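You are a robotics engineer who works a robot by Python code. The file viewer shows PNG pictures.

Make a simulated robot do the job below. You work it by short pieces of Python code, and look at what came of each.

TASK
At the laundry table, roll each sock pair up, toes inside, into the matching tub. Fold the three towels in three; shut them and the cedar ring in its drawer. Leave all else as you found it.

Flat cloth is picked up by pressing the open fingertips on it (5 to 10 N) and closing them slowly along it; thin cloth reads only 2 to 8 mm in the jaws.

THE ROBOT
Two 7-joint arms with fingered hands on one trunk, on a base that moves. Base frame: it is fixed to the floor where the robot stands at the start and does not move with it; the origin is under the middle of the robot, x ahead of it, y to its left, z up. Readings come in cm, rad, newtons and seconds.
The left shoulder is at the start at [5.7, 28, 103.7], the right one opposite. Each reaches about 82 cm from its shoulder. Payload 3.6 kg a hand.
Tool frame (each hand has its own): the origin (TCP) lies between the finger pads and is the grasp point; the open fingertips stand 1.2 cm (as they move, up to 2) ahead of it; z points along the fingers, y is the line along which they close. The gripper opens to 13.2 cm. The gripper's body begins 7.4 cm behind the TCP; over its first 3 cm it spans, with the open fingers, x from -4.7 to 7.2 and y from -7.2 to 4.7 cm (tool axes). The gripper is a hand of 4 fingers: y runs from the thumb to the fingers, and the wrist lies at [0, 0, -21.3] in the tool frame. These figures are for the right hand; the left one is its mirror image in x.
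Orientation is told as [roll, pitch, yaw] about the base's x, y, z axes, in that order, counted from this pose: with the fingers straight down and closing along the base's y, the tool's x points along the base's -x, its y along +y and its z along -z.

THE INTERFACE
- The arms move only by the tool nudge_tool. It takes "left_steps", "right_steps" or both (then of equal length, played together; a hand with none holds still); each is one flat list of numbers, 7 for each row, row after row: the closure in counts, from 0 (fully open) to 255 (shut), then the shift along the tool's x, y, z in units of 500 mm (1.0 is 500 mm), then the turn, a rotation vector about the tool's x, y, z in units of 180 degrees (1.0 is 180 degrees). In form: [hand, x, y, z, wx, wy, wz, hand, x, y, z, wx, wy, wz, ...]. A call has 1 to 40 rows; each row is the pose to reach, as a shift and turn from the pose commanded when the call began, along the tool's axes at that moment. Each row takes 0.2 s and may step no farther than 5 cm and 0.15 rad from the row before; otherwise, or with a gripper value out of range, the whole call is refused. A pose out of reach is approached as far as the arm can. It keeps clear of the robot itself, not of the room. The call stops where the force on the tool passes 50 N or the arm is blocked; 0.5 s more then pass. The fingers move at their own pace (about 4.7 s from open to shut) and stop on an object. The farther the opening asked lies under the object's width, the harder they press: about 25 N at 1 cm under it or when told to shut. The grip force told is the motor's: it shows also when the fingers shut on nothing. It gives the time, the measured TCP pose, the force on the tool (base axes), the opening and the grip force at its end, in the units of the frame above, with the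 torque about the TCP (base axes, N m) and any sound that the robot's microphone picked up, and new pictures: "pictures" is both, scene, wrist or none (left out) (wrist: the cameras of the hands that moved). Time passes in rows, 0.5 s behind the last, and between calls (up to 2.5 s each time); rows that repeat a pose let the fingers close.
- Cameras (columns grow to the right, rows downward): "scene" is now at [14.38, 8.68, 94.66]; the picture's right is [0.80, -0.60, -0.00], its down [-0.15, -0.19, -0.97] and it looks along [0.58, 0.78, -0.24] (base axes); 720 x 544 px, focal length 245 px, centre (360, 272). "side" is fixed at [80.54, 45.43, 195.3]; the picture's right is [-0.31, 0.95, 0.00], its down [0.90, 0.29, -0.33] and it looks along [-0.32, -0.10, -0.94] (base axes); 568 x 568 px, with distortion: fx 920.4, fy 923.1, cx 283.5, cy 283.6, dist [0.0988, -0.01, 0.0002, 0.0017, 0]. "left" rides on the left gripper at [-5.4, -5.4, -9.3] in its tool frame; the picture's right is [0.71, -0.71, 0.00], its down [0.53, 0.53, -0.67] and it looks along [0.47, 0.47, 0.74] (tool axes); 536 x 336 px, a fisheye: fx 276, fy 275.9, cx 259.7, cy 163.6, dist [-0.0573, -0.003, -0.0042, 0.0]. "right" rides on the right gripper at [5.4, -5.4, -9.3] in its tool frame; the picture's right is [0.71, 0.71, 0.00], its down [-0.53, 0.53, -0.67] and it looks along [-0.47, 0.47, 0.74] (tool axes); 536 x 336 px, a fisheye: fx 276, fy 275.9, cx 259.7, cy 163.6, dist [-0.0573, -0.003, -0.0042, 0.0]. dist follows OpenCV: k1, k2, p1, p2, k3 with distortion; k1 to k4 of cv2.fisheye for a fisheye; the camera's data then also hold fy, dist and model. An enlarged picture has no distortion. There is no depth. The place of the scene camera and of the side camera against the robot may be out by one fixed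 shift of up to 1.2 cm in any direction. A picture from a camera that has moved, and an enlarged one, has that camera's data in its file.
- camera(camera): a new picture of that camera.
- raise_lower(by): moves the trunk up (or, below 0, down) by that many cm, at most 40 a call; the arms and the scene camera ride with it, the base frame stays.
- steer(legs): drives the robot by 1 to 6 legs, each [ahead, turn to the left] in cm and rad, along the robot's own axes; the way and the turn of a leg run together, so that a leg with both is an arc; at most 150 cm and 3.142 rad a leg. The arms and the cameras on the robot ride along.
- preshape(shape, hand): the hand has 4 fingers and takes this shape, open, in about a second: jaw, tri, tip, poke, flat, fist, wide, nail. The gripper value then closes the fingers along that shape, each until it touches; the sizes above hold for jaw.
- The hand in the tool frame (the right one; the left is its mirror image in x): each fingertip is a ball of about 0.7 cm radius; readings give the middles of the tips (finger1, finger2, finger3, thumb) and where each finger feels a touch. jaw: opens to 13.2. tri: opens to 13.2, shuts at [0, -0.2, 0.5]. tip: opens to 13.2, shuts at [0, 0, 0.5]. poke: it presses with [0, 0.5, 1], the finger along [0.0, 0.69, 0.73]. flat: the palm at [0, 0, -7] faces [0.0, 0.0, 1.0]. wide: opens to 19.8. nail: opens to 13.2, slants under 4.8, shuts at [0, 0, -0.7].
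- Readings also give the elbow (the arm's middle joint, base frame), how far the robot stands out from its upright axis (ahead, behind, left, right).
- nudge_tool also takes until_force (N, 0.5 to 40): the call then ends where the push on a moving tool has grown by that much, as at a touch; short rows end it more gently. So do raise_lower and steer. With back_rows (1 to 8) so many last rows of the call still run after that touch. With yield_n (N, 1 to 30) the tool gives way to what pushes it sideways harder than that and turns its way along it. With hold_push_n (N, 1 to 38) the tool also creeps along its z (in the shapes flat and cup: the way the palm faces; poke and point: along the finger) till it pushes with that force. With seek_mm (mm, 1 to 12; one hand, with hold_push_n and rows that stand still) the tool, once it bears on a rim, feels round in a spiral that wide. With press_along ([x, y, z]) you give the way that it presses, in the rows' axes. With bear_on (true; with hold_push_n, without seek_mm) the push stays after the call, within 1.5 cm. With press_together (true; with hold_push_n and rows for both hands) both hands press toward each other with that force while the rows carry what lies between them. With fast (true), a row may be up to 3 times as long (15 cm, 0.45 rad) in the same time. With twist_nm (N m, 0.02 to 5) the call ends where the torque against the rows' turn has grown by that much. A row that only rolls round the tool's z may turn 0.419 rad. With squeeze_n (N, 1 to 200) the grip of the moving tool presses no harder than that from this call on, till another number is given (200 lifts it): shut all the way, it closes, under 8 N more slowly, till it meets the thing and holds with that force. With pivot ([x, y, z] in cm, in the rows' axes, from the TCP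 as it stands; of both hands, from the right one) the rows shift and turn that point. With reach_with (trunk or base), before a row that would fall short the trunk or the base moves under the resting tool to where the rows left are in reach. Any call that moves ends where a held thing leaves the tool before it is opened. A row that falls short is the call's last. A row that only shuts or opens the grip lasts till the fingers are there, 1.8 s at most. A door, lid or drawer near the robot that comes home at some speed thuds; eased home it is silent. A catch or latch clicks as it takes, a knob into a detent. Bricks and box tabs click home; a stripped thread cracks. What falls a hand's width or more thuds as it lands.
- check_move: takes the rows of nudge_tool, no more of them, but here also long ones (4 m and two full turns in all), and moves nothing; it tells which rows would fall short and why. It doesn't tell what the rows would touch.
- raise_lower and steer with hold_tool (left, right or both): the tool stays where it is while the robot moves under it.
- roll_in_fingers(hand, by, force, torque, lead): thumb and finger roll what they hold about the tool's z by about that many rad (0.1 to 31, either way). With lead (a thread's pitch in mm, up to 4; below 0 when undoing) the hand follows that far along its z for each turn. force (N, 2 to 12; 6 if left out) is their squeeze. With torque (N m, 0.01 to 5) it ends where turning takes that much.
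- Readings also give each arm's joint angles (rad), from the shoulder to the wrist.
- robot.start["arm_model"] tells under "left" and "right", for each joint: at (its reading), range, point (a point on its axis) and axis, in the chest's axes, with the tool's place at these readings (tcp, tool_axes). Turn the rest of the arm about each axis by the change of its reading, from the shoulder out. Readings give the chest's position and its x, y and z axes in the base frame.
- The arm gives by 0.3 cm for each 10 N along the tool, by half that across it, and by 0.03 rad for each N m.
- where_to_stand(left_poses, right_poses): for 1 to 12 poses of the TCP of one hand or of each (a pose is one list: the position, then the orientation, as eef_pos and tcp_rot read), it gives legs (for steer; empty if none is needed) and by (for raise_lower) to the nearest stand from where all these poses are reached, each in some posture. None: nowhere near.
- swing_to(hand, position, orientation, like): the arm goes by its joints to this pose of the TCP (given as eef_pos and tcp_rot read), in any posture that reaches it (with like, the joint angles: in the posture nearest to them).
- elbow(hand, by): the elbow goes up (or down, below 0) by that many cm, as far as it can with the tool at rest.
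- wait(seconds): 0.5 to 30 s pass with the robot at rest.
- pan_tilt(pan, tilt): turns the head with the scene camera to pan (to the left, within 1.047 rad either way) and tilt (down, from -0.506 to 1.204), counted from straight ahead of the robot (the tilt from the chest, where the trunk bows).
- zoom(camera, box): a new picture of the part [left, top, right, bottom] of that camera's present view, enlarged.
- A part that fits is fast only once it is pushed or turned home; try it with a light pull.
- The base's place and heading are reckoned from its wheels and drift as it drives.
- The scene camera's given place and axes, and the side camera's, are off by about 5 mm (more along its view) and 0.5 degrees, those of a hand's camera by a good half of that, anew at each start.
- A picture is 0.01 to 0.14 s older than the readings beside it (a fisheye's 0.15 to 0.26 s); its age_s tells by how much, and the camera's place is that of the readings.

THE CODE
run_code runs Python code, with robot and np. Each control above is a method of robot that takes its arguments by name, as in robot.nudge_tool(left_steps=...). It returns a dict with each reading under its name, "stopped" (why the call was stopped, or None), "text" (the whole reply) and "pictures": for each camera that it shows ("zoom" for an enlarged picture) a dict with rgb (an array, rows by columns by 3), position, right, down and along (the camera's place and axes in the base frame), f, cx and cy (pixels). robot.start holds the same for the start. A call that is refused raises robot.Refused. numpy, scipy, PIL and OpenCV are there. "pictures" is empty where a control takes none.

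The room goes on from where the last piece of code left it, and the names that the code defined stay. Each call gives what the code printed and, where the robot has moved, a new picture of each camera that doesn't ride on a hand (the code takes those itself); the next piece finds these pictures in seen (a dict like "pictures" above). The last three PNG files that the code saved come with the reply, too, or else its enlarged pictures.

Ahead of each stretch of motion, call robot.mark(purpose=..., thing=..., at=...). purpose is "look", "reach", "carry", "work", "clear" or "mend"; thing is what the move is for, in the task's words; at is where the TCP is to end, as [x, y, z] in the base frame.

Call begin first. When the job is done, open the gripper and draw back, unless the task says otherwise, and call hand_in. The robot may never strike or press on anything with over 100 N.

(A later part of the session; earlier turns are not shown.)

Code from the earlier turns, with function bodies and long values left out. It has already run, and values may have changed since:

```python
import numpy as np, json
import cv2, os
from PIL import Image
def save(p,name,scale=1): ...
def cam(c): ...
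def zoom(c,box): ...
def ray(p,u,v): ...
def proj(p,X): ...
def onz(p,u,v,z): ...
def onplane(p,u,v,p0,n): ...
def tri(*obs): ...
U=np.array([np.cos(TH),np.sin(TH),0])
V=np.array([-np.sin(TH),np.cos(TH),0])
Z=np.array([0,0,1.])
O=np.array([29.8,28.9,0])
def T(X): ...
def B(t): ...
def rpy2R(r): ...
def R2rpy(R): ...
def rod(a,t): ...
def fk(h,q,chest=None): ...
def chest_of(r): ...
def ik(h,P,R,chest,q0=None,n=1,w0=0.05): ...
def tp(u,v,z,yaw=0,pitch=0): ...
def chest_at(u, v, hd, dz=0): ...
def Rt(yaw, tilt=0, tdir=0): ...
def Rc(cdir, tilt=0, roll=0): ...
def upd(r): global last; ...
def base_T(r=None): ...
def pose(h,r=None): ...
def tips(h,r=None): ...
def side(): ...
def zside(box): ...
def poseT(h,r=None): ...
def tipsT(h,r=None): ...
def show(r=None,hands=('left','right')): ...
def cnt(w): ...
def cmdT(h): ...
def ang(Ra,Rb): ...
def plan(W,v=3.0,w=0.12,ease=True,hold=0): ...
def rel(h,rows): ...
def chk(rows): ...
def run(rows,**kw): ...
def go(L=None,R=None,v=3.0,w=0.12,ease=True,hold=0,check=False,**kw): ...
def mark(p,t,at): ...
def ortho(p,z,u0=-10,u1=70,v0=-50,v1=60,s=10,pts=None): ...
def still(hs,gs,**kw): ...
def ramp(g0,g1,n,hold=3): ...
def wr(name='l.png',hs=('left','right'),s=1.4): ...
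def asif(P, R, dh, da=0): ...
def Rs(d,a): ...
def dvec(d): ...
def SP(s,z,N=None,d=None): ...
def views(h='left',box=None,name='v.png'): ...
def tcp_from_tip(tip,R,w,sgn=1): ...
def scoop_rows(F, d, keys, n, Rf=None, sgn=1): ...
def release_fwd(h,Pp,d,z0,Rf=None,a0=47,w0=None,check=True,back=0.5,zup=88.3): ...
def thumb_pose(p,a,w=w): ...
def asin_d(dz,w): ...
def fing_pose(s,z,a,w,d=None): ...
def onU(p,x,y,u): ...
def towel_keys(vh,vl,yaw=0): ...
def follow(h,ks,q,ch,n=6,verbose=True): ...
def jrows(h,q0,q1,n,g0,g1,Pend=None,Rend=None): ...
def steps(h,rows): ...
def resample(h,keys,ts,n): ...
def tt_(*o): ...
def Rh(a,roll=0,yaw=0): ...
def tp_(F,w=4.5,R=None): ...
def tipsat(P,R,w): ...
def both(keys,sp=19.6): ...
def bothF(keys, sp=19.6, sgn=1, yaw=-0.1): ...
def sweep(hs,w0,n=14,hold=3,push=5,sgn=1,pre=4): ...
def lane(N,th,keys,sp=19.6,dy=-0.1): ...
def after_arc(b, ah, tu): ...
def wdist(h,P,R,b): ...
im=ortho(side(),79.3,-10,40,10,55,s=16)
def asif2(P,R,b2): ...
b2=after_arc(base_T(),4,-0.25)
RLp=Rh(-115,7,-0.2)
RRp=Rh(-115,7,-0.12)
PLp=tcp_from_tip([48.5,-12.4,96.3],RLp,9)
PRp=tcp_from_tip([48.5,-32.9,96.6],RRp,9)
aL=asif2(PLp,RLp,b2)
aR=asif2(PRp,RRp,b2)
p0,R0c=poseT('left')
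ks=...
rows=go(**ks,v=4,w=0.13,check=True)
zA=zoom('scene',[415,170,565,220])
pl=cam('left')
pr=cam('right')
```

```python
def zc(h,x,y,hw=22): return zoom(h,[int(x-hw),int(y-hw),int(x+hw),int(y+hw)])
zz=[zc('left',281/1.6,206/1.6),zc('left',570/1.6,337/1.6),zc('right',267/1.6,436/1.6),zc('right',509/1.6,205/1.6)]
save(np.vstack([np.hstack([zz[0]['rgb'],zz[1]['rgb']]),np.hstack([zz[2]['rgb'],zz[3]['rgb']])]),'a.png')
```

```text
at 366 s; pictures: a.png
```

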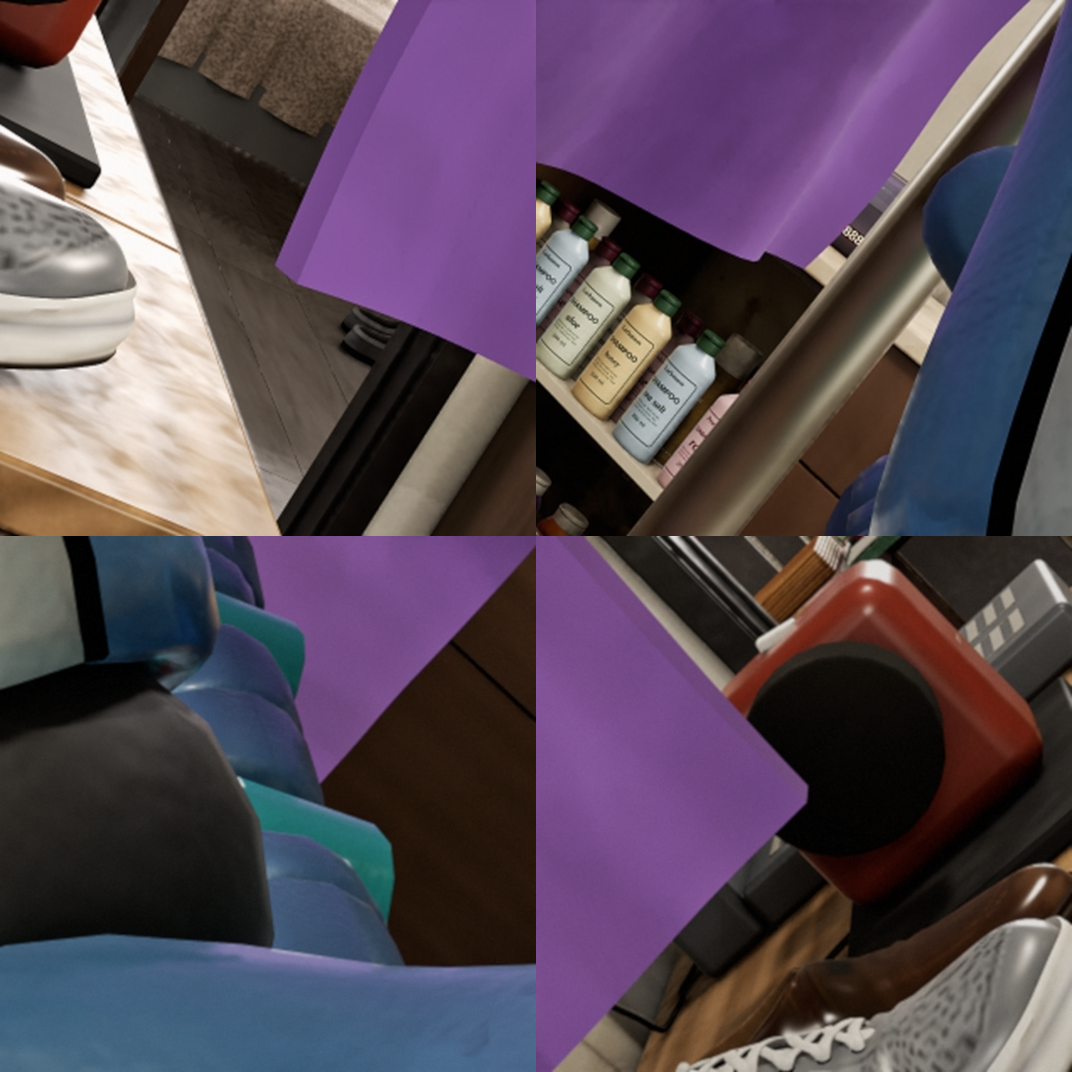

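```python
print('right',tt_((zz[1],806-536,268),(zz[3],807-536,804-536)),tt_((zz[3],807-536,804-536),(zA,607+8,309+12)))
print('wave',tt_((zz[1],758-536,260),(zz[3],690-536,915-536)))
print('left',tt_((zz[0],298,283),(zA,66+10,331+12)))
for u_ in (52,53,54,55): print(u_,onU(zz[0],298,283,u_).round(1),onU(zz[2],322,782-536,u_).round(1),onU(zA,76,343,u_).round(1))
# hem as seen by each hand camera, on upright planes
def elev(p,u_,v0=-42,v1=-4,z0=92,z1=110,s=22):
    vs=v1-np.arange(int((v1-v0)*s))/s;zs=z1-np.arange(int((z1-z0)*s))/s;zz_,vv=np.meshgrid(zs,vs,indexing='ij')
    X=(O+u_*U+vv[...,None]*V+zz_[...,None]*Z).reshape(-1,3);px=proj(p,X).reshape(*vv.shape,2).astype(np.float32)
    im=cv2.remap(p['rgb'],px[...,0],px[...,1],cv2.INTER_CUBIC).copy()
    for v_ in range(int(np.ceil(v0/5)*5),int(v1)+1,5):
        cv2.putText(im,str(v_),(int((v1-v_)*s)-8,12),0,0.45,(255,255,0),1)
        for z_ in range(int(np.ceil(z0/5)*5),int(z1)+1,5): cv2.drawMarker(im,(int((v1-v_)*s),int((z1-z_)*s)),(255,255,255),cv2.MARKER_CROSS,5,1)
    for z_ in range(int(np.ceil(z0/5)*5),int(z1)+1,5): cv2.putText(im,str(z_),(2,int((z1-z_)*s)),0,0.45,(255,255,0),1)
    return im
save(np.vstack([elev(pl,53.2),elev(pr,53.2)]),'a.png')
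```

```text
right (array([ 53.6, -33.9,  98.8]), array([0.13, 0.13])) (array([ 51.9, -34.3,  98.9]), array([0.3, 0.3]))
wave (array([ 53.4, -32.4,  98.7]), array([0.23, 0.23]))
left (array([ 53.9, -10.9,  97.8]), array([0.13, 0.13]))
52 [ 52.  -10.2  98.2] [ 52.  -13.4  98.4] [ 52.  -10.6  97.7]
53 [ 53.  -10.5  98. ] [ 53.  -12.   98.3] [ 53.  -10.9  97.8]
54 [ 54.  -10.8  97.7] [ 54.  -10.6  98.1] [ 54.  -11.1  97.8]
55 [ 55.  -11.1  97.5] [55.  -9.2 97.9] [ 55.  -11.3  97.9]
at 366 s; pictures: a.png
```

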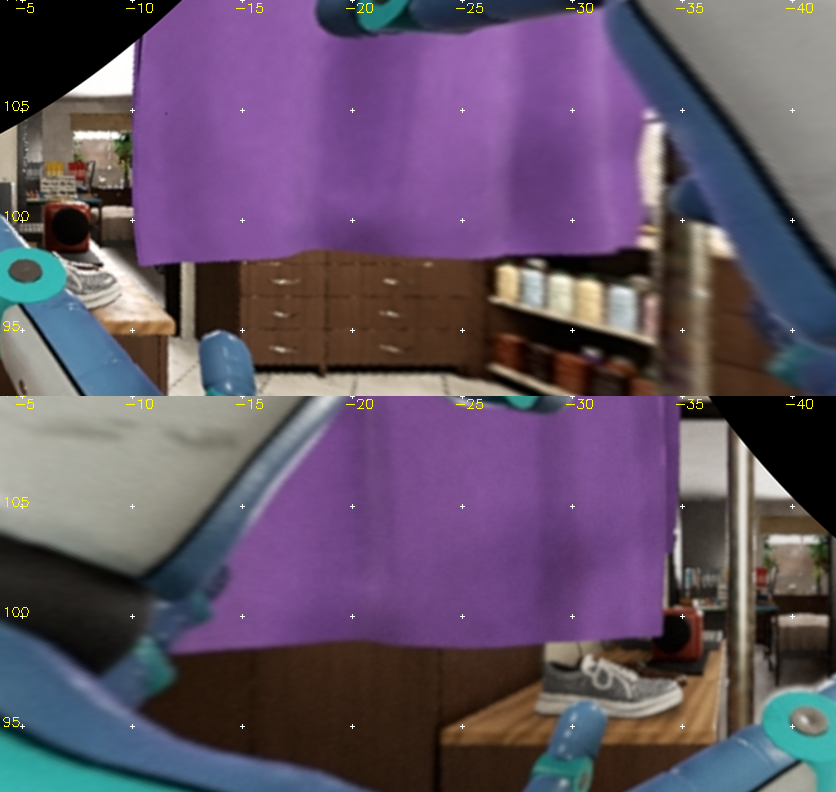

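```python
RLg=Rh(-116,7,-0.2);RRg=Rh(-116,7,0.0)
def hook(F,R,hem_z):
    F=np.array(F,float)
    return [(tcp_from_tip([F[0]-3.2,F[1],hem_z-1.7],R,9),R,cnt(9)),(tcp_from_tip([F[0],F[1],hem_z-1.4],R,9),R,cnt(9)),(tcp_from_tip([F[0],F[1],hem_z+0.5],R,8.6),R,cnt(8.6)),(tcp_from_tip([F[0]-1.4,F[1],hem_z+2.3],R,7.4),R,cnt(7.4))]
ks=dict(L=hook([56.3,-13.5],RLg,97.9),R=hook([56.1,-31.6],RRg,98.7))
rows=go(**ks,v=1.3,w=0.06,check=True)
mark("reach","purple towel",ks['L'][-1][0])
r=run(rows);show()
r_=np.hstack([zoom('left',[130,40,370,280])['rgb'],zoom('right',[170,40,410,280])['rgb']]);save(r_,'b.png',1.3)
save(zoom('scene',[340,130,500,240]),'a.png',1.3)
```

```text
11 rows: every row is in reach
left fingertips at the last pose, as now bent (base frame): [[82.7, 36.6, 104.6], [86.6, 28.3, 99.4], [83.9, 18.0, 102.4], [82.1, 26.9, 108.7]]
right fingertips at the last pose, as now bent (base frame): [[89.9, 0.1, 103.2], [90.6, 10.7, 100.3], [84.5, 18.4, 105.3], [86.5, 8.4, 109.5]]
t 368.3 stopped: None
  left T [ 52.41 -13.5  103.69] z [ 0.88 -0.18  0.44] y [ 0.45  0.03 -0.89] F [-0.54  2.08 -5.9 ] open 7.26 ff 0.1 q [ 1.86  0.2  -2.08  0.97 -0.06 -1.33 -0.91]
  right T [ 52.42 -32.15 104.64] z [0.9  0.   0.44] y [ 0.43  0.12 -0.89] F [-0.55 -0.18 -1.2 ] open 7.39 ff 0.1 q [ 1.4   0.66 -1.29  1.09 -1.01 -0.75 -0.58]
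   > left joints allow a turn about the tool's z of: [1.047, -4.538]
   > right joints allow a turn about the tool's z of: [3.84, -2.967]
at 369 s; pictures: scene, side, b.png, a.png
```

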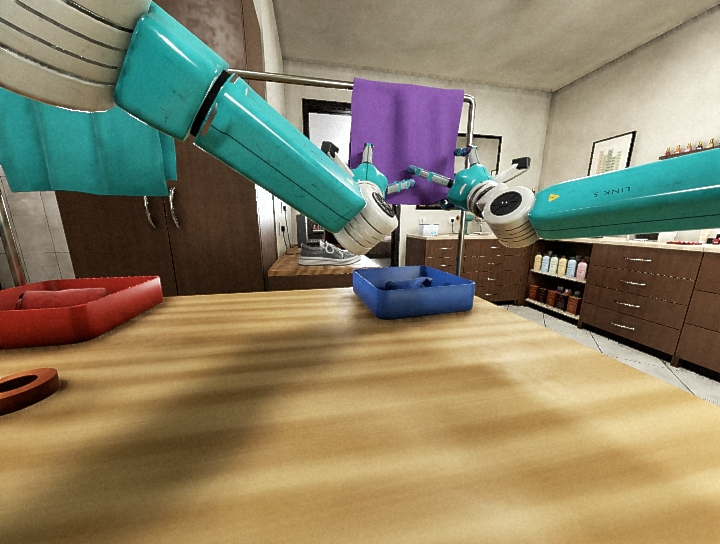

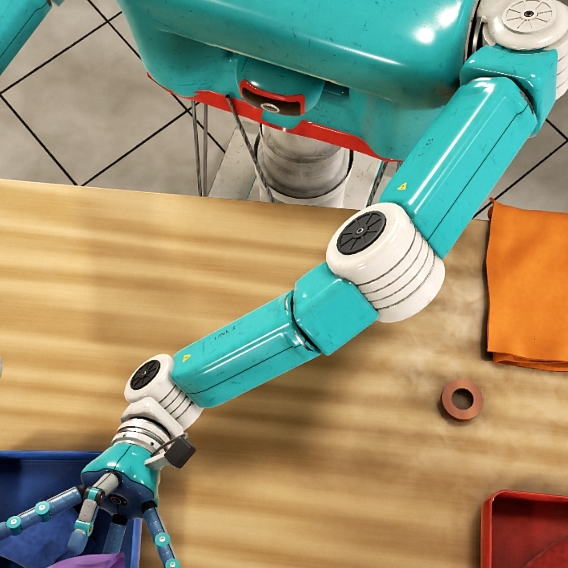

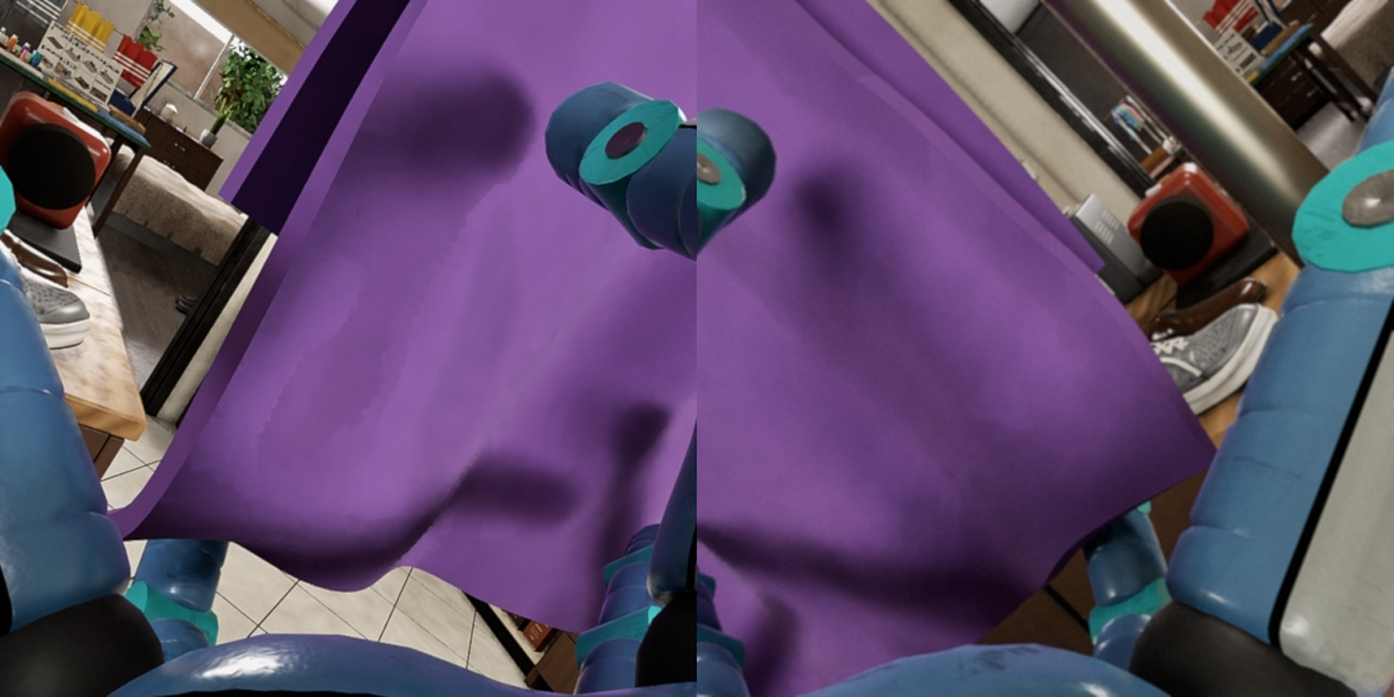

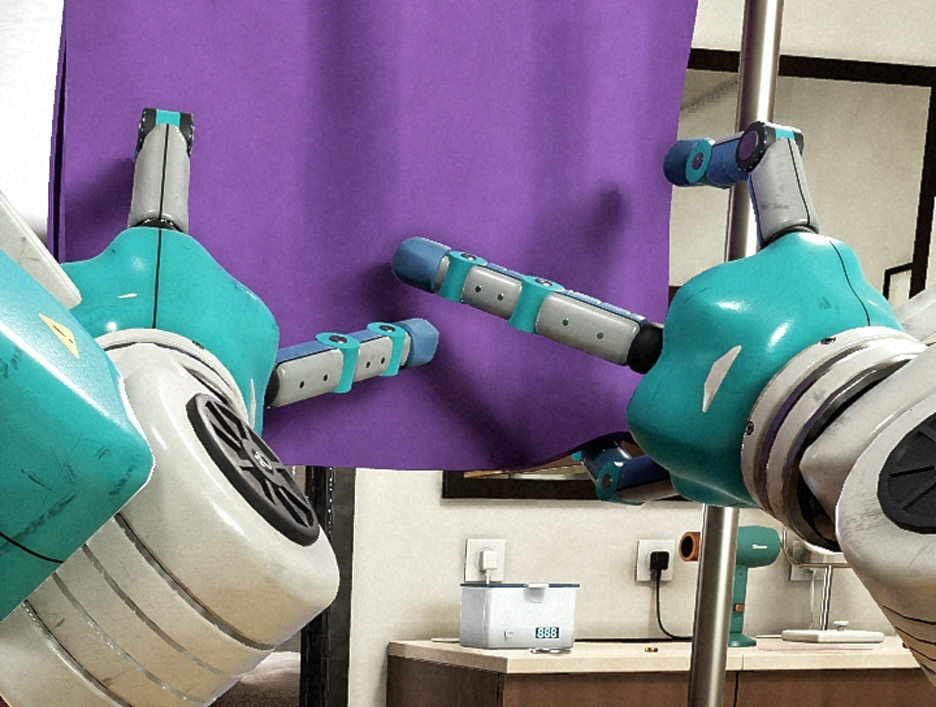

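```python
def closeon(h,R,w0,d=(-0.7,0,-0.4),n=12):
    F=tipsT(h)[1];F=cmdT(h)[0]+R@np.array([0,w0/2+0.62,0.48]);ws=np.r_[np.linspace(w0,0.3,n+1)[1:],0,0]
    return [(tcp_from_tip(F+np.array(d)*min(1,(i+1)/5),R,max(w_,0.4)),R,cnt(w_)) for i,w_ in enumerate(ws)]
rows={'left':closeon('left',RLg,7.4),'right':closeon('right',RRg,7.4)}
mark("reach","purple towel",rows['left'][-1][0])
r=run(rows,squeeze_n=8);show()
r_=np.hstack([zoom('left',[130,40,370,280])['rgb'],zoom('right',[170,40,410,280])['rgb']]);save(r_,'b.png',1.3)
```

```text
t 373.6 stopped: None
  left T [ 53.31 -13.4  100.24] z [ 0.88 -0.17  0.44] y [ 0.45  0.03 -0.89] F [-0.76  2.02 -5.6 ] open 0.72 ff 8.0 q [ 1.77  0.13 -2.11  0.83 -0.08 -1.31 -0.86]
  right T [ 53.23 -31.75 101.13] z [ 0.9  -0.    0.44] y [ 0.43  0.12 -0.89] F [-0.7  -0.35 -1.  ] open 0.66 ff 7.8 q [ 1.36  0.58 -1.31  0.98 -1.1  -0.78 -0.5 ]
   > left joints allow a turn about the tool's z of: [1.047, -4.363]
   > right joints allow a turn about the tool's z of: [3.491, -2.967]
at 374 s; pictures: scene, side, b.png
```

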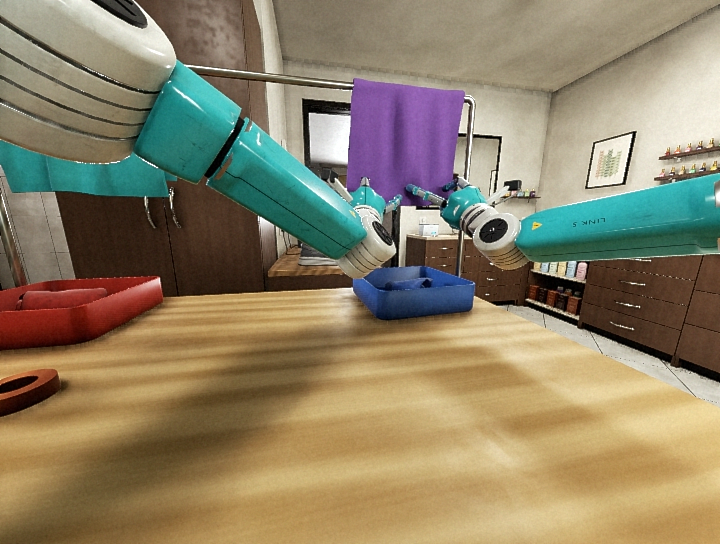

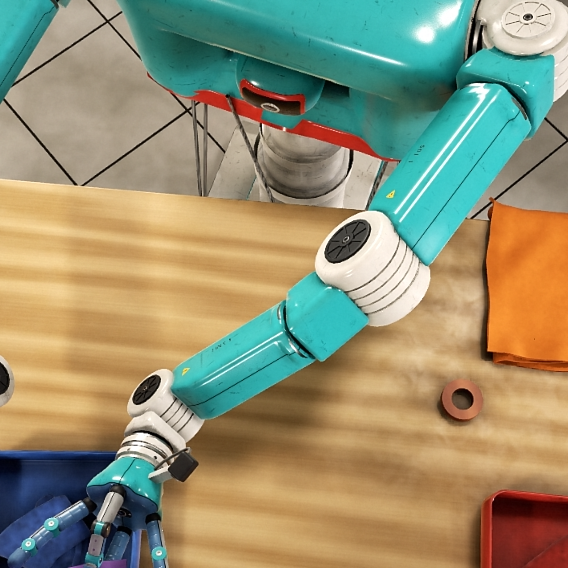

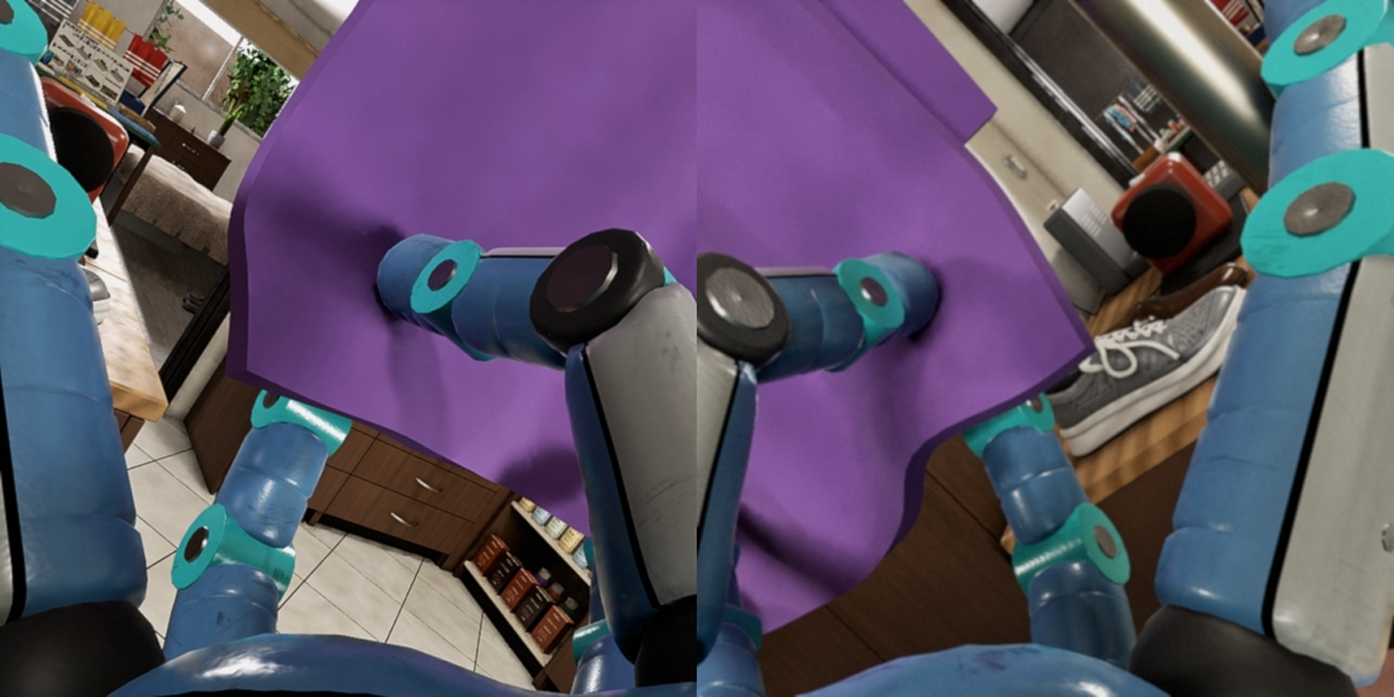

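```python
def both2(keys,sp=19.4):
    # keys: u, vc, z, a, heading of the pair
    L=[];R=[]
    for u_,vc,z_,a_,th in keys:
        n=np.array([-np.sin(th),np.cos(th),0]);c=np.array([u_,vc,z_],float)
        R_=Rh(a_,6,th) if a_<-50 else Rh(a_,0,th-0.1)
        L.append((c+sp/2*n,R_));R.append((c-sp/2*n,R_))
    return dict(L=L,R=R)
ks=both2([(43,-22.3,106,-116,-0.02),(36,-21.5,124,-118,-0.05),(32,-20,143,-123,-0.1),(28.5,-17,158,-128,-0.2)])
rows=go(**ks,v=3.8,w=0.1,check=True)
```

```text
19 rows: every row is in reach
left fingertips at the last pose, as now bent (base frame): [[60.3, 36.5, 158.6], [61.6, 28.5, 157.4], [61.8, 20.8, 157.4], [60.7, 28.3, 158.6]]
right fingertips at the last pose, as now bent (base frame): [[62.4, 1.6, 157.6], [62.1, 9.2, 157.6], [60.6, 17.5, 158.6], [61.3, 9.0, 158.7]]
at 374 s; pictures: scene, side
```

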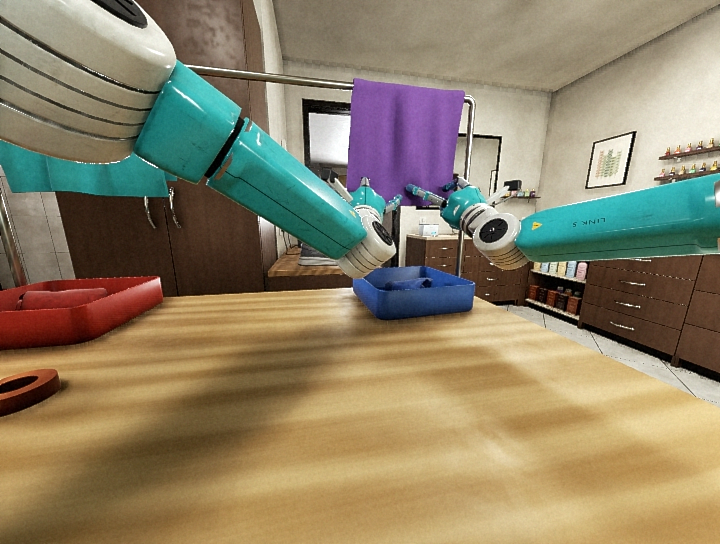

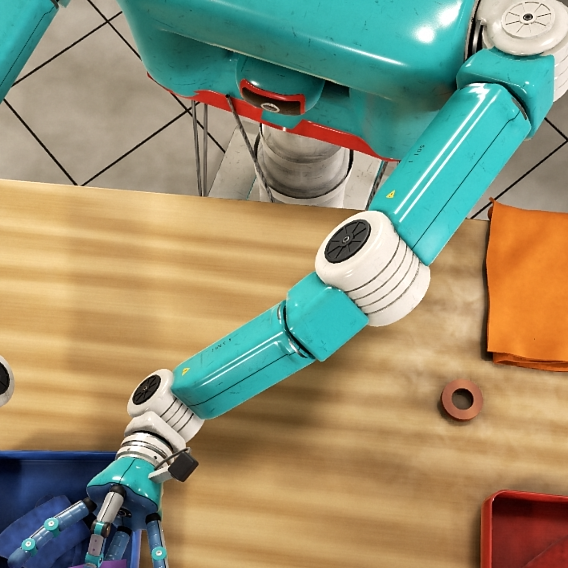

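```python
mark("carry","purple towel",[34.5,2.8,126])
r=run(rows);show()
if not r['stopped']:
    r=upd(robot.steer(legs=[[-4,0.25]]));print(base_T(),r['stopped'])
    r=go(**both2([(31,-0.5,143,-103,0.01),(34.5,2.8,125.5,-72,0)]),v=3.6,w=0.11);show()
    ps=cam('scene');save(ps,'a.png',1.5)
```

```text
t 378.1 stopped: None
  left T [ 30.18  -7.46 157.89] z [ 0.77 -0.16  0.62] y [ 0.62 -0.02 -0.78] F [-0.78  1.93 -6.2 ] open 0.7 ff 7.7 q [ 2.69  0.61 -1.64  1.12  0.43 -1.07 -1.71]
  right T [ 26.37 -26.4  157.98] z [ 0.77 -0.15  0.62] y [ 0.62 -0.02 -0.78] F [-0.73 -0.04 -1.4 ] open 0.62 ff 8.1 q [ 2.32  0.98 -1.1   1.42  0.28 -0.98 -1.8 ]
   > left joints allow a turn about the tool's z of: [1.571, -4.538]
   > right joints allow a turn about the tool's z of: [4.014, -1.92]
[-23.19   1.4    0.01] None
t 383.0 stopped: None
  left T [ 34.38  12.51 125.27] z [ 0.95 -0.   -0.31] y [-0.31  0.1  -0.94] F [-0.24  1.18 -4.6 ] open 0.66 ff 7.7 q [ 2.43  0.94 -1.61  1.68  1.16 -1.22 -1.85]
  right T [ 34.6   -6.85 125.49] z [ 0.95 -0.   -0.31] y [-0.3   0.1  -0.95] F [-0.31 -0.44 -0.6 ] open 0.61 ff 7.9 q [ 2.12  0.82 -1.14  1.64  0.92 -1.54 -1.78]
   > left joints allow a turn about the tool's z of: [1.222, -5.934]
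   > right joints allow a turn about the tool's z of: [5.585, -1.396]
at 383 s; pictures: scene, side, a.png
```

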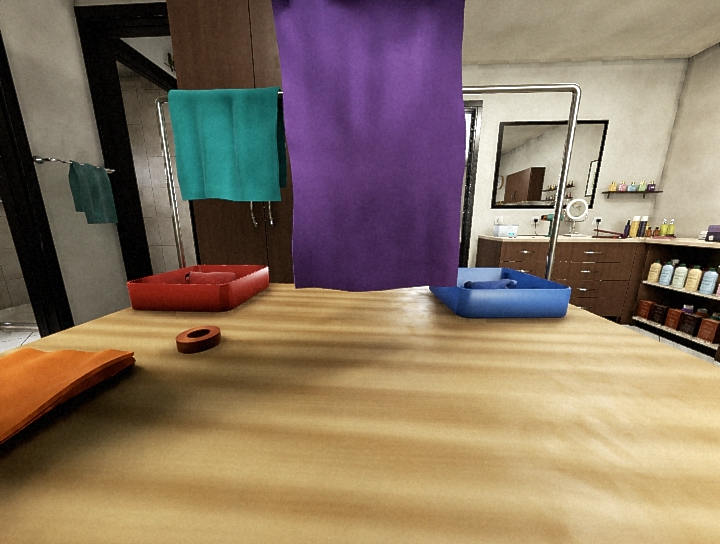

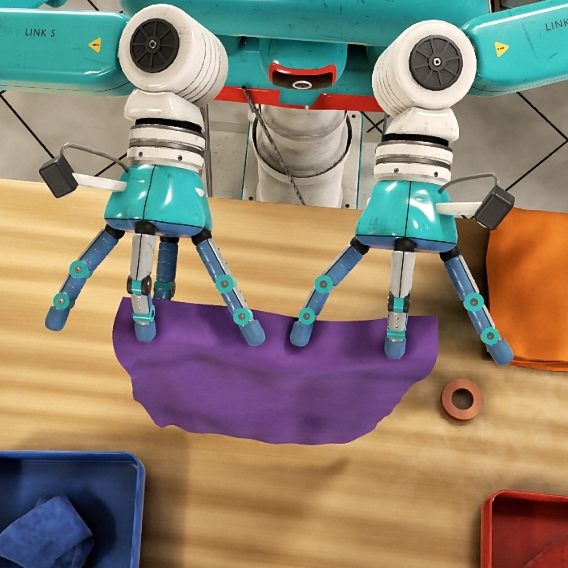

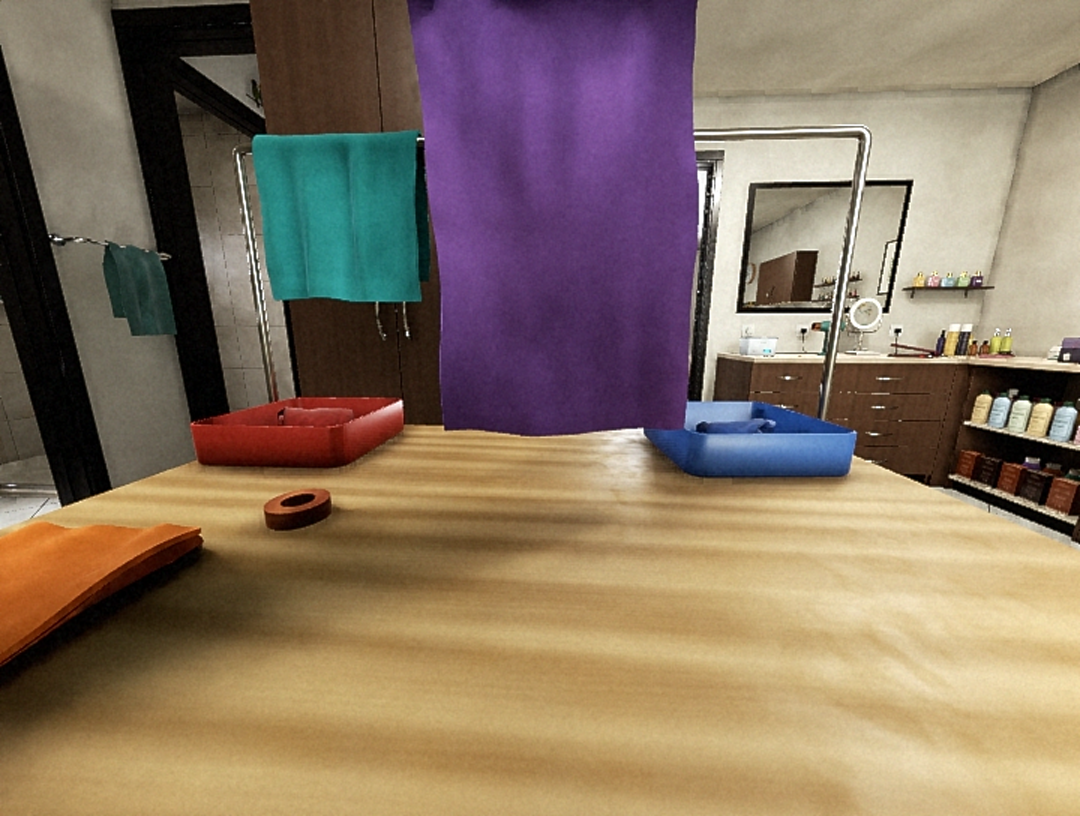

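```python
ks=both2([(34.8,3,122.4,-68,0),(30.8,3.2,118.1,-60,0),(22.4,3.3,111.7,-43,0),(13.5,3.3,102.5,-21,0),(4.9,3.3,93.7,0,0)])
rows=go(**ks,v=2.2,w=0.09,check=True)
mark("work","purple towel",[4.9,3.3,93.7])
r=run(rows);show()
im=ortho(side(),78.2,-5,50,-20,32,s=16);Image.fromarray(im).save('a.png')
```

```text
22 rows: every row is in reach
left fingertips at the last pose, as now bent (base frame): [[30.7, 51.0, 93.5], [31.0, 42.7, 93.1], [32.7, 35.3, 93.1], [32.4, 42.9, 93.2]]
right fingertips at the last pose, as now bent (base frame): [[36.8, 16.3, 93.4], [35.2, 23.8, 93.4], [34.7, 32.3, 93.8], [36.5, 23.9, 93.5]]
t 390.1 stopped: None
  left T [ 5.01 13.06 93.56] z [ 0.  0. -1.] y [-0.99  0.1  -0.  ] F [ 0.22  0.05 -0.5 ] open 0.66 ff 8.3 q [ 2.17  0.97 -1.55  2.33  2.06 -1.25 -1.56]
  right T [ 4.7  -6.24 93.84] z [-0.01  0.   -1.  ] y [-0.99  0.1   0.01] F [ 0.19 -0.05  0.1 ] open 0.61 ff 8.2 q [ 1.84  0.77 -1.15  2.26  1.94 -1.55 -1.13]
   > left joints allow a turn about the tool's z of: [1.571, -5.411]
   > right joints allow a turn about the tool's z of: [5.061, -1.92]
at 390 s; pictures: scene, side, a.png
```

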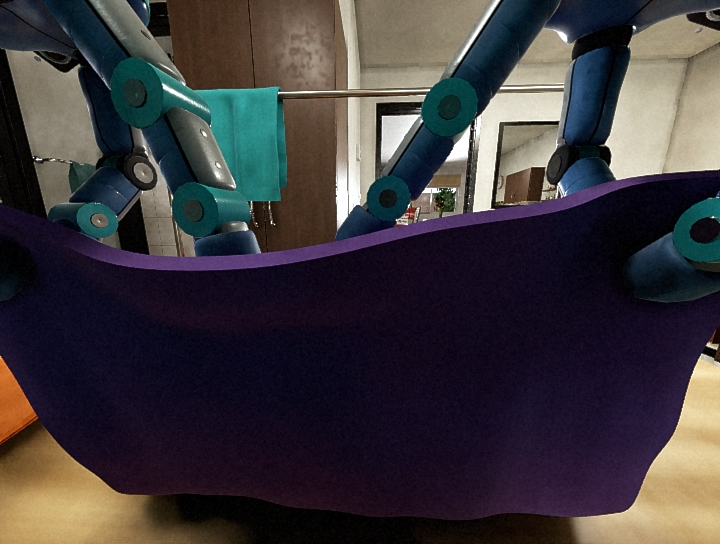

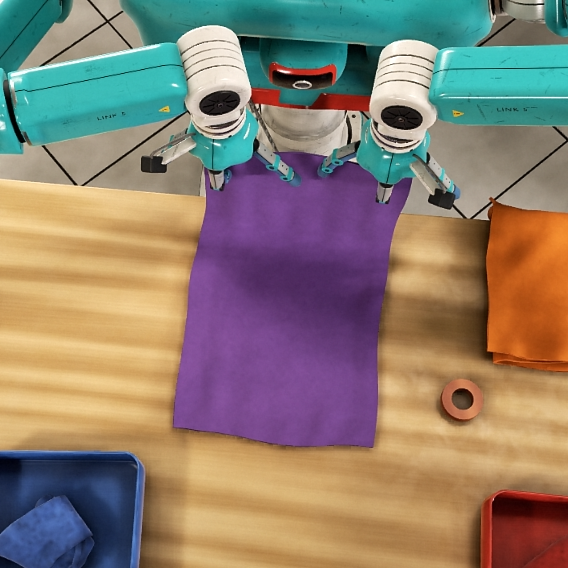

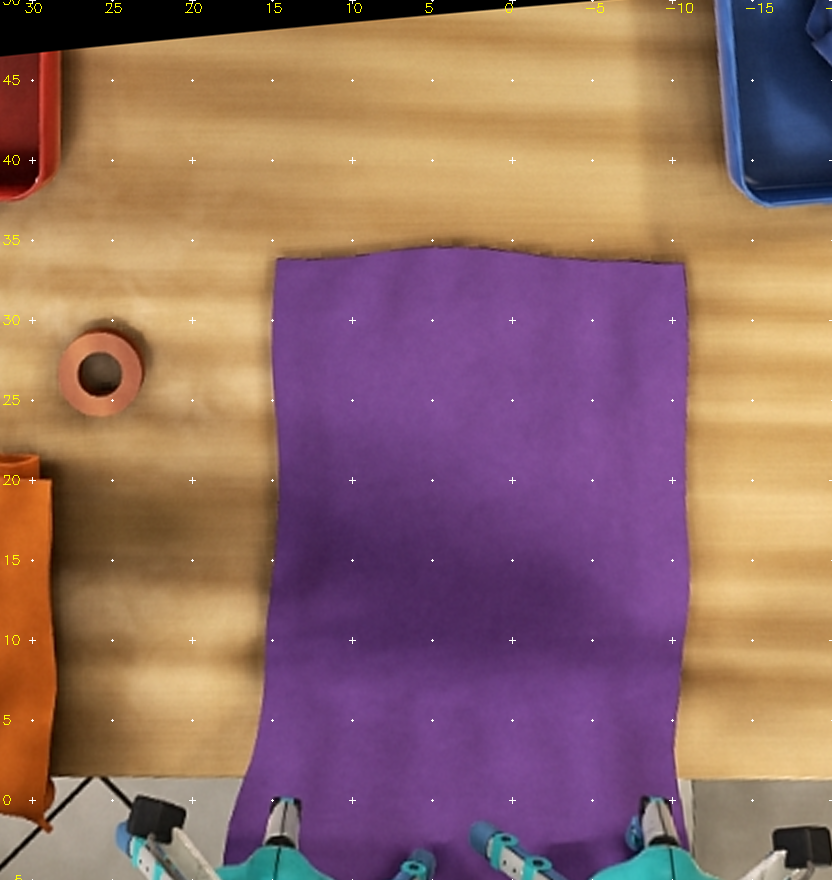

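```python
ks=both2([(7,3.2,89.8,10,0),(10.8,3.1,85.9,21,0),(14.1,3.0,82.5,31,0),(15.2,3.0,80.7,35,0)])
mark("work","purple towel",[15.2,3.0,80.7])
r=go(**ks,v=1.8,w=0.08);show()
im1=ortho(side(),78.8,-2,42,-18,22,s=16)
ks=bothF([(16.7,3.0,80.0,35,2.6),(19.2,3.0,80.2,32,3.8),(23.5,3.0,81.6,21,3.6),(30,2.9,82,8,3.4),(36.1,2.7,80.7,4,3.4)],sp=19.9,sgn=-1)
mark("reach","purple towel",[33.8,2.8,81.3])
r=go(**ks,v=1.8,w=0.08);show()
im=ortho(side(),78.8,-2,42,-18,22,s=16);save(np.hstack([im1,im]),'a.png')
pl=cam('left');pr=cam('right')
save(np.hstack([ortho(pl,78.3,22,44,0,22,s=25,pts=tipsT('left')),ortho(pr,78.3,22,44,-18,4,s=25,pts=tipsT('right'))]),'b.png')
```

```text
t 393.3 stopped: None
  left T [15.21 12.68 80.7 ] z [-0.57  0.06 -0.82] y [-0.82  0.08  0.57] F [-0.11 -0.49  0.8 ] open 0.66 ff 8.3 q [ 1.72  0.61 -1.69  1.46  2.27 -1.56 -2.21]
  right T [15.27 -6.7  80.74] z [-0.57  0.06 -0.82] y [-0.82  0.08  0.57] F [0.02 0.1  0.1 ] open 0.61 ff 8.2 q [ 1.45  0.61 -1.29  1.48  2.05 -1.67 -1.87]
   > left joints allow a turn about the tool's z of: [0.873, -5.585]
   > right joints allow a turn about the tool's z of: [5.411, -1.222]
t 397.6 stopped: None
  left T [33.84 12.95 81.3 ] z [-0.07  0.01 -1.  ] y [-0.99  0.1   0.07] F [ 0.01 -0.41 -0.3 ] open 3.39 ff 0.1 q [ 1.76  0.5  -1.68  1.01  1.96 -1.39 -2.46]
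  right T [33.87 -7.09 81.27] z [-0.07  0.01 -1.  ] y [-0.99  0.1   0.07] F [-0.14 -0.17 -0.1 ] open 3.42 ff 0.0 q [ 1.62  0.46 -1.35  0.99  1.67 -1.55 -2.18]
   > left joints allow a turn about the tool's z of: [0.524, -5.76]
   > right joints allow a turn about the tool's z of: [5.236, -0.698]
at 398 s; pictures: scene, side, a.png, b.png
```

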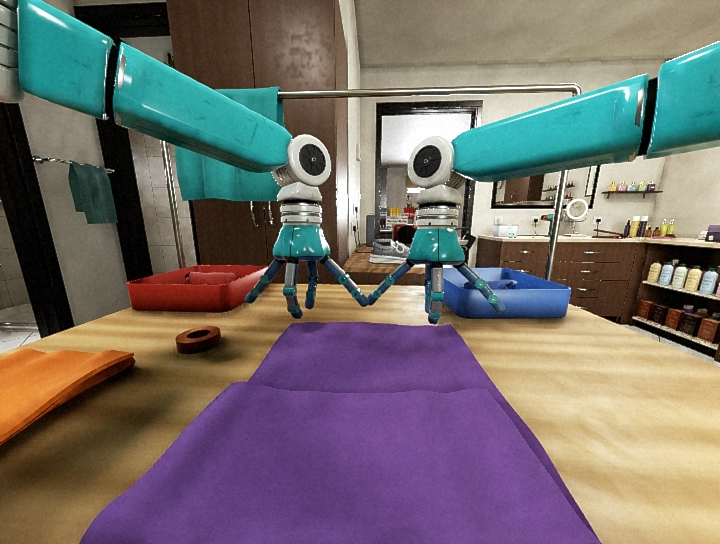

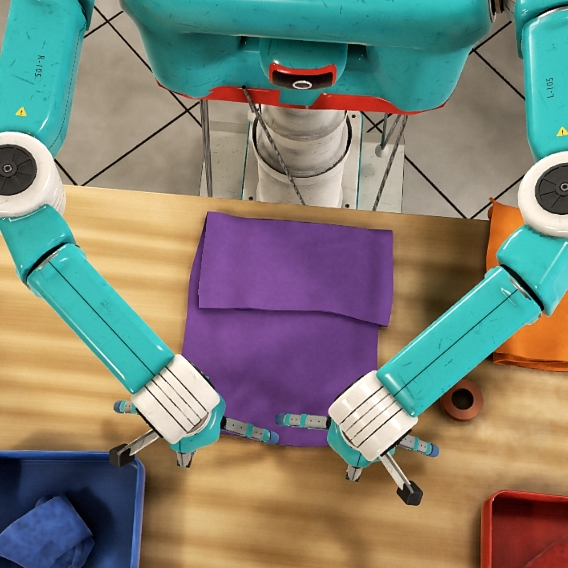

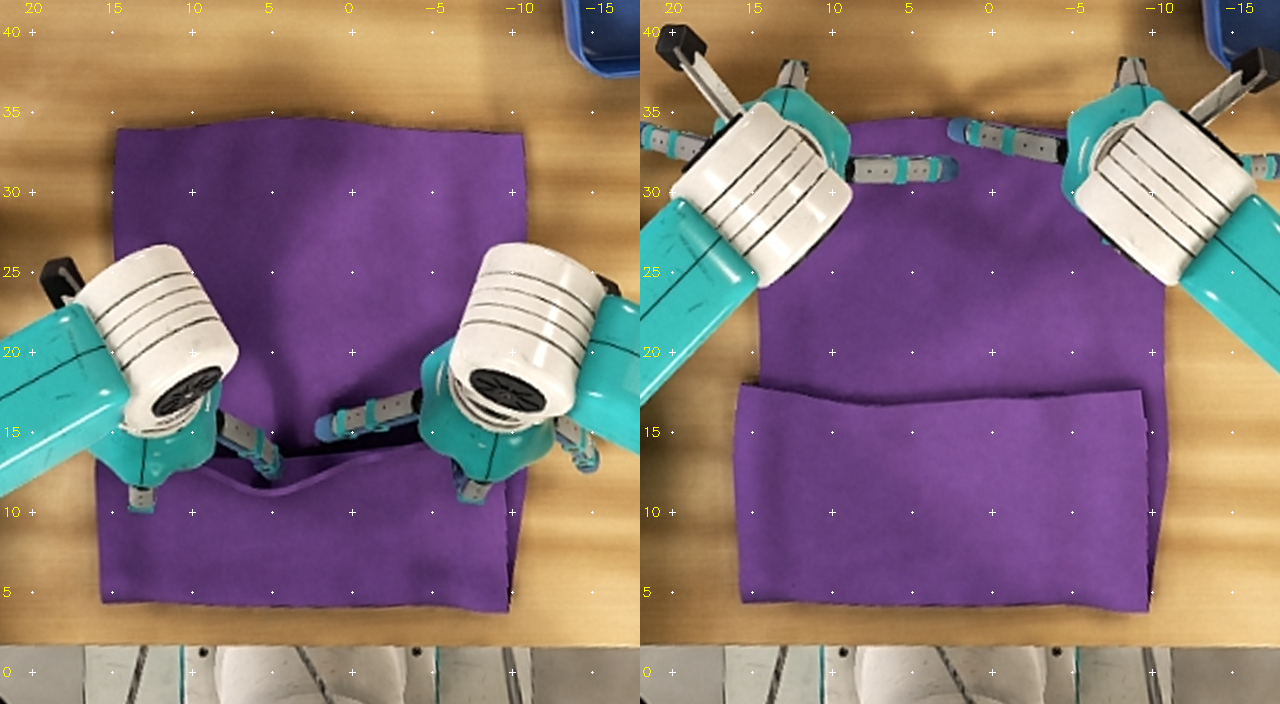

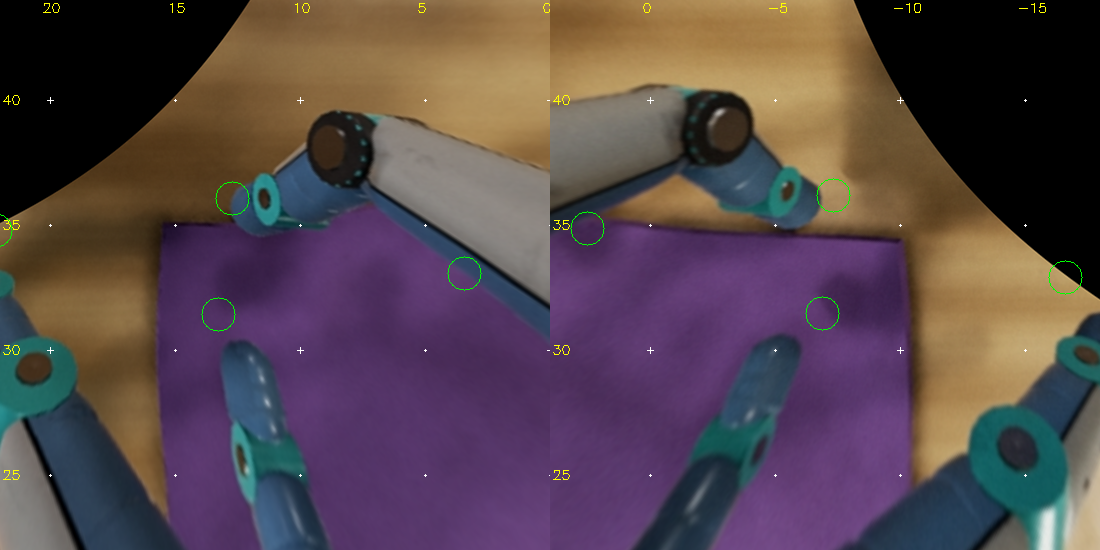

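```python
def pinch_far(FL,FR,thing):
    Rp=Rh(4,0,-0.1);w0=3.4
    mark("reach",thing,tcp_from_tip(FL,Rp,w0))
    go(L=[(tcp_from_tip(FL,Rp,w0),Rp,cnt(w0))],R=[(tcp_from_tip(FR,Rp,w0),Rp,cnt(w0))],v=1.0)
    r=sweep(['left','right'],3.5,n=11,hold=2,push=5,pre=4);show()
    for h in ('left','right'): print(h,tipsT(h).round(2).tolist())
    r_=np.hstack([zoom('left',[150,50,370,270])['rgb'],zoom('right',[170,50,390,270])['rgb']]);save(r_,'b.png',1.2)
pinch_far([31.7,12.8,79.1],[31.2,-7.3,79.35],"purple towel")
ks=lane((5.0,3.0),0,[(27.3,81,2,None,-0.2),(26.3,85,0),(22,89.7,-2),(14.8,91.8,-8),(8.3,89.4,-15),(4.4,85,-20),(3.0,81.7,-22)],sp=19.8)
rows=go(**ks,v=1.9,w=0.08,check=True)
```

```text
t 402.4 stopped: None
  left T [32.57 12.6  78.71] z [-0.06 -0.   -1.  ] y [-0.99  0.1   0.06] F [ 2.24 -1.85  5.4 ] open 1.6 ff 8.3 q [ 1.74  0.52 -1.72  1.1   1.95 -1.3  -2.41]
  right T [32.04 -7.24 79.07] z [-0.07  0.01 -1.  ] y [-0.99  0.1   0.07] F [1.44 0.9  4.9 ] open 1.9 ff 8.0 q [ 1.57  0.5  -1.35  1.12  1.64 -1.5  -2.1 ]
   > left_touch: [-, -, -, [-0.31, -1.01, 1.01]]
   > left joints allow a turn about the tool's z of: [0.524, -5.76]
   > right joints allow a turn about the tool's z of: [5.061, -0.873]
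left [[33.34, 20.13, 78.33], [31.91, 12.61, 78.59], [31.75, 4.69, 78.48], [33.49, 12.5, 78.42]]
right [[31.22, -14.72, 78.59], [31.35, -7.18, 79.01], [32.88, 0.88, 79.03], [33.1, -7.33, 78.84]]
21 rows: every row is in reach
left fingertips at the last pose, as now bent (base frame): [[33.8, 50.9, 81.5], [34.1, 43.3, 81.3], [35.8, 35.5, 81.3], [35.7, 43.5, 81.8]]
right fingertips at the last pose, as now bent (base frame): [[40.2, 16.5, 81.3], [38.5, 23.8, 81.3], [38.1, 31.9, 81.5], [40.2, 24.0, 81.9]]
at 402 s; pictures: scene, side, b.png
```

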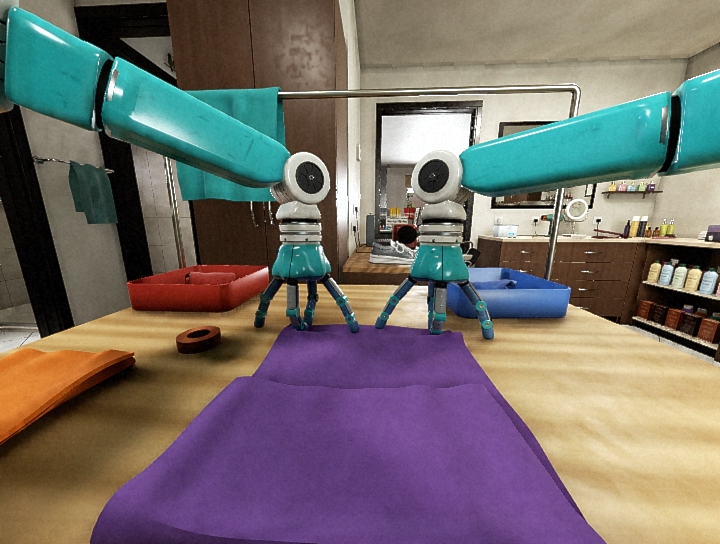

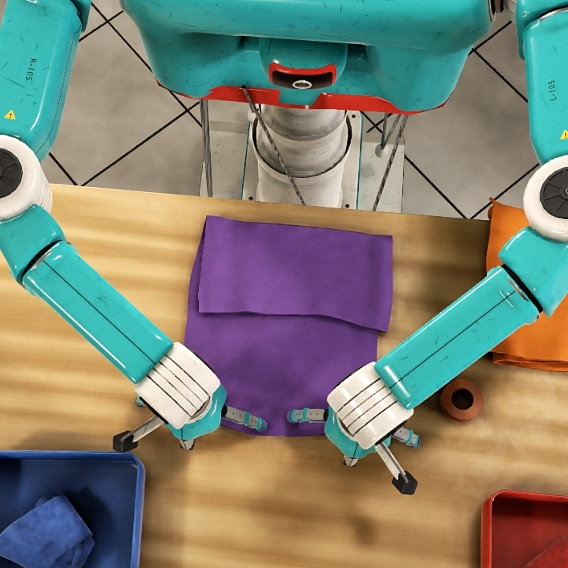

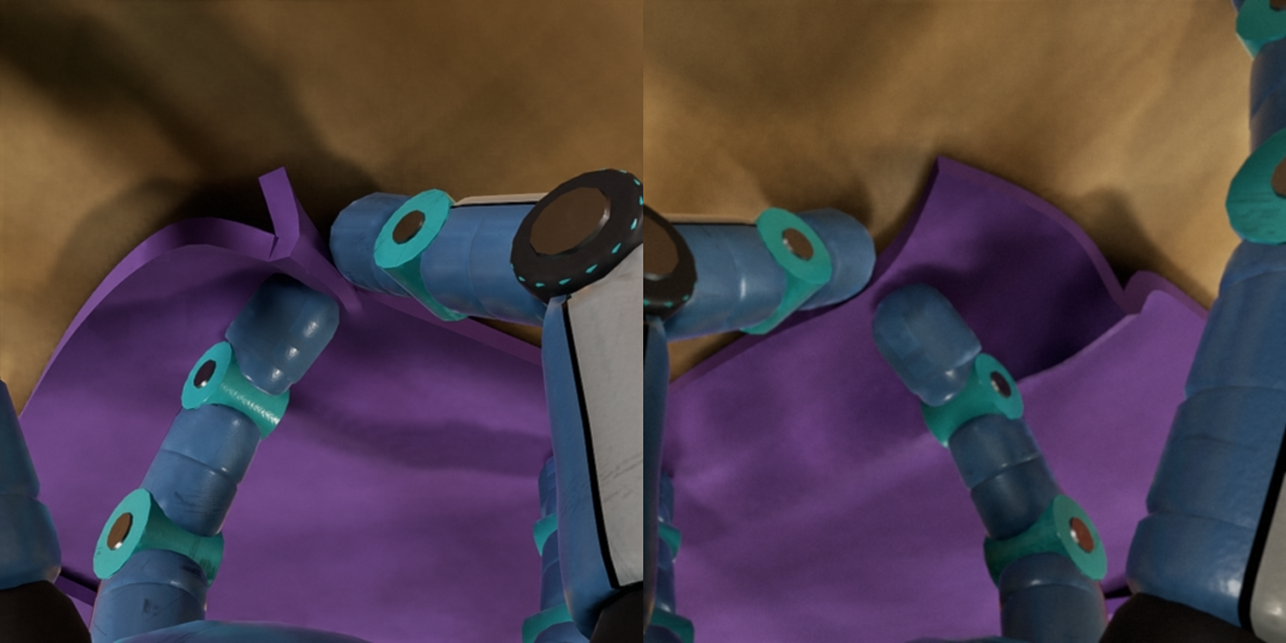

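```python
mark("work","purple towel",[31.3,2.8,84])
r=go(**lane((5.0,3.0),0,[(27.3,80.6,2,None,-0.3),(26.6,83.5,0,None,-0.2)],sp=19.8),v=1.0,squeeze_n=8);show()
r_=np.hstack([zoom('left',[150,50,370,270])['rgb'],zoom('right',[170,50,390,270])['rgb']]);save(r_,'b.png',1.2)
im=ortho(side(),78.8,-2,42,-18,22,s=16);save(im,'a.png')
```

```text
t 404.3 stopped: None
  left T [31.58 12.71 83.42] z [-0.01  0.01 -1.  ] y [-0.99  0.1   0.01] F [ 0.28 -0.58 -0.5 ] open 1.31 ff 9.2 q [ 1.83  0.61 -1.69  1.26  1.92 -1.32 -2.31]
  right T [31.55 -7.13 83.49] z [-0.   -0.01 -1.  ] y [-0.99  0.1   0.  ] F [-0.05 -0.19  0.  ] open 1.04 ff 7.4 q [ 1.63  0.56 -1.32  1.25  1.62 -1.54 -2.01]
   > left joints allow a turn about the tool's z of: [0.698, -5.76]
   > right joints allow a turn about the tool's z of: [5.061, -0.873]
at 404 s; pictures: scene, side, b.png, a.png
```

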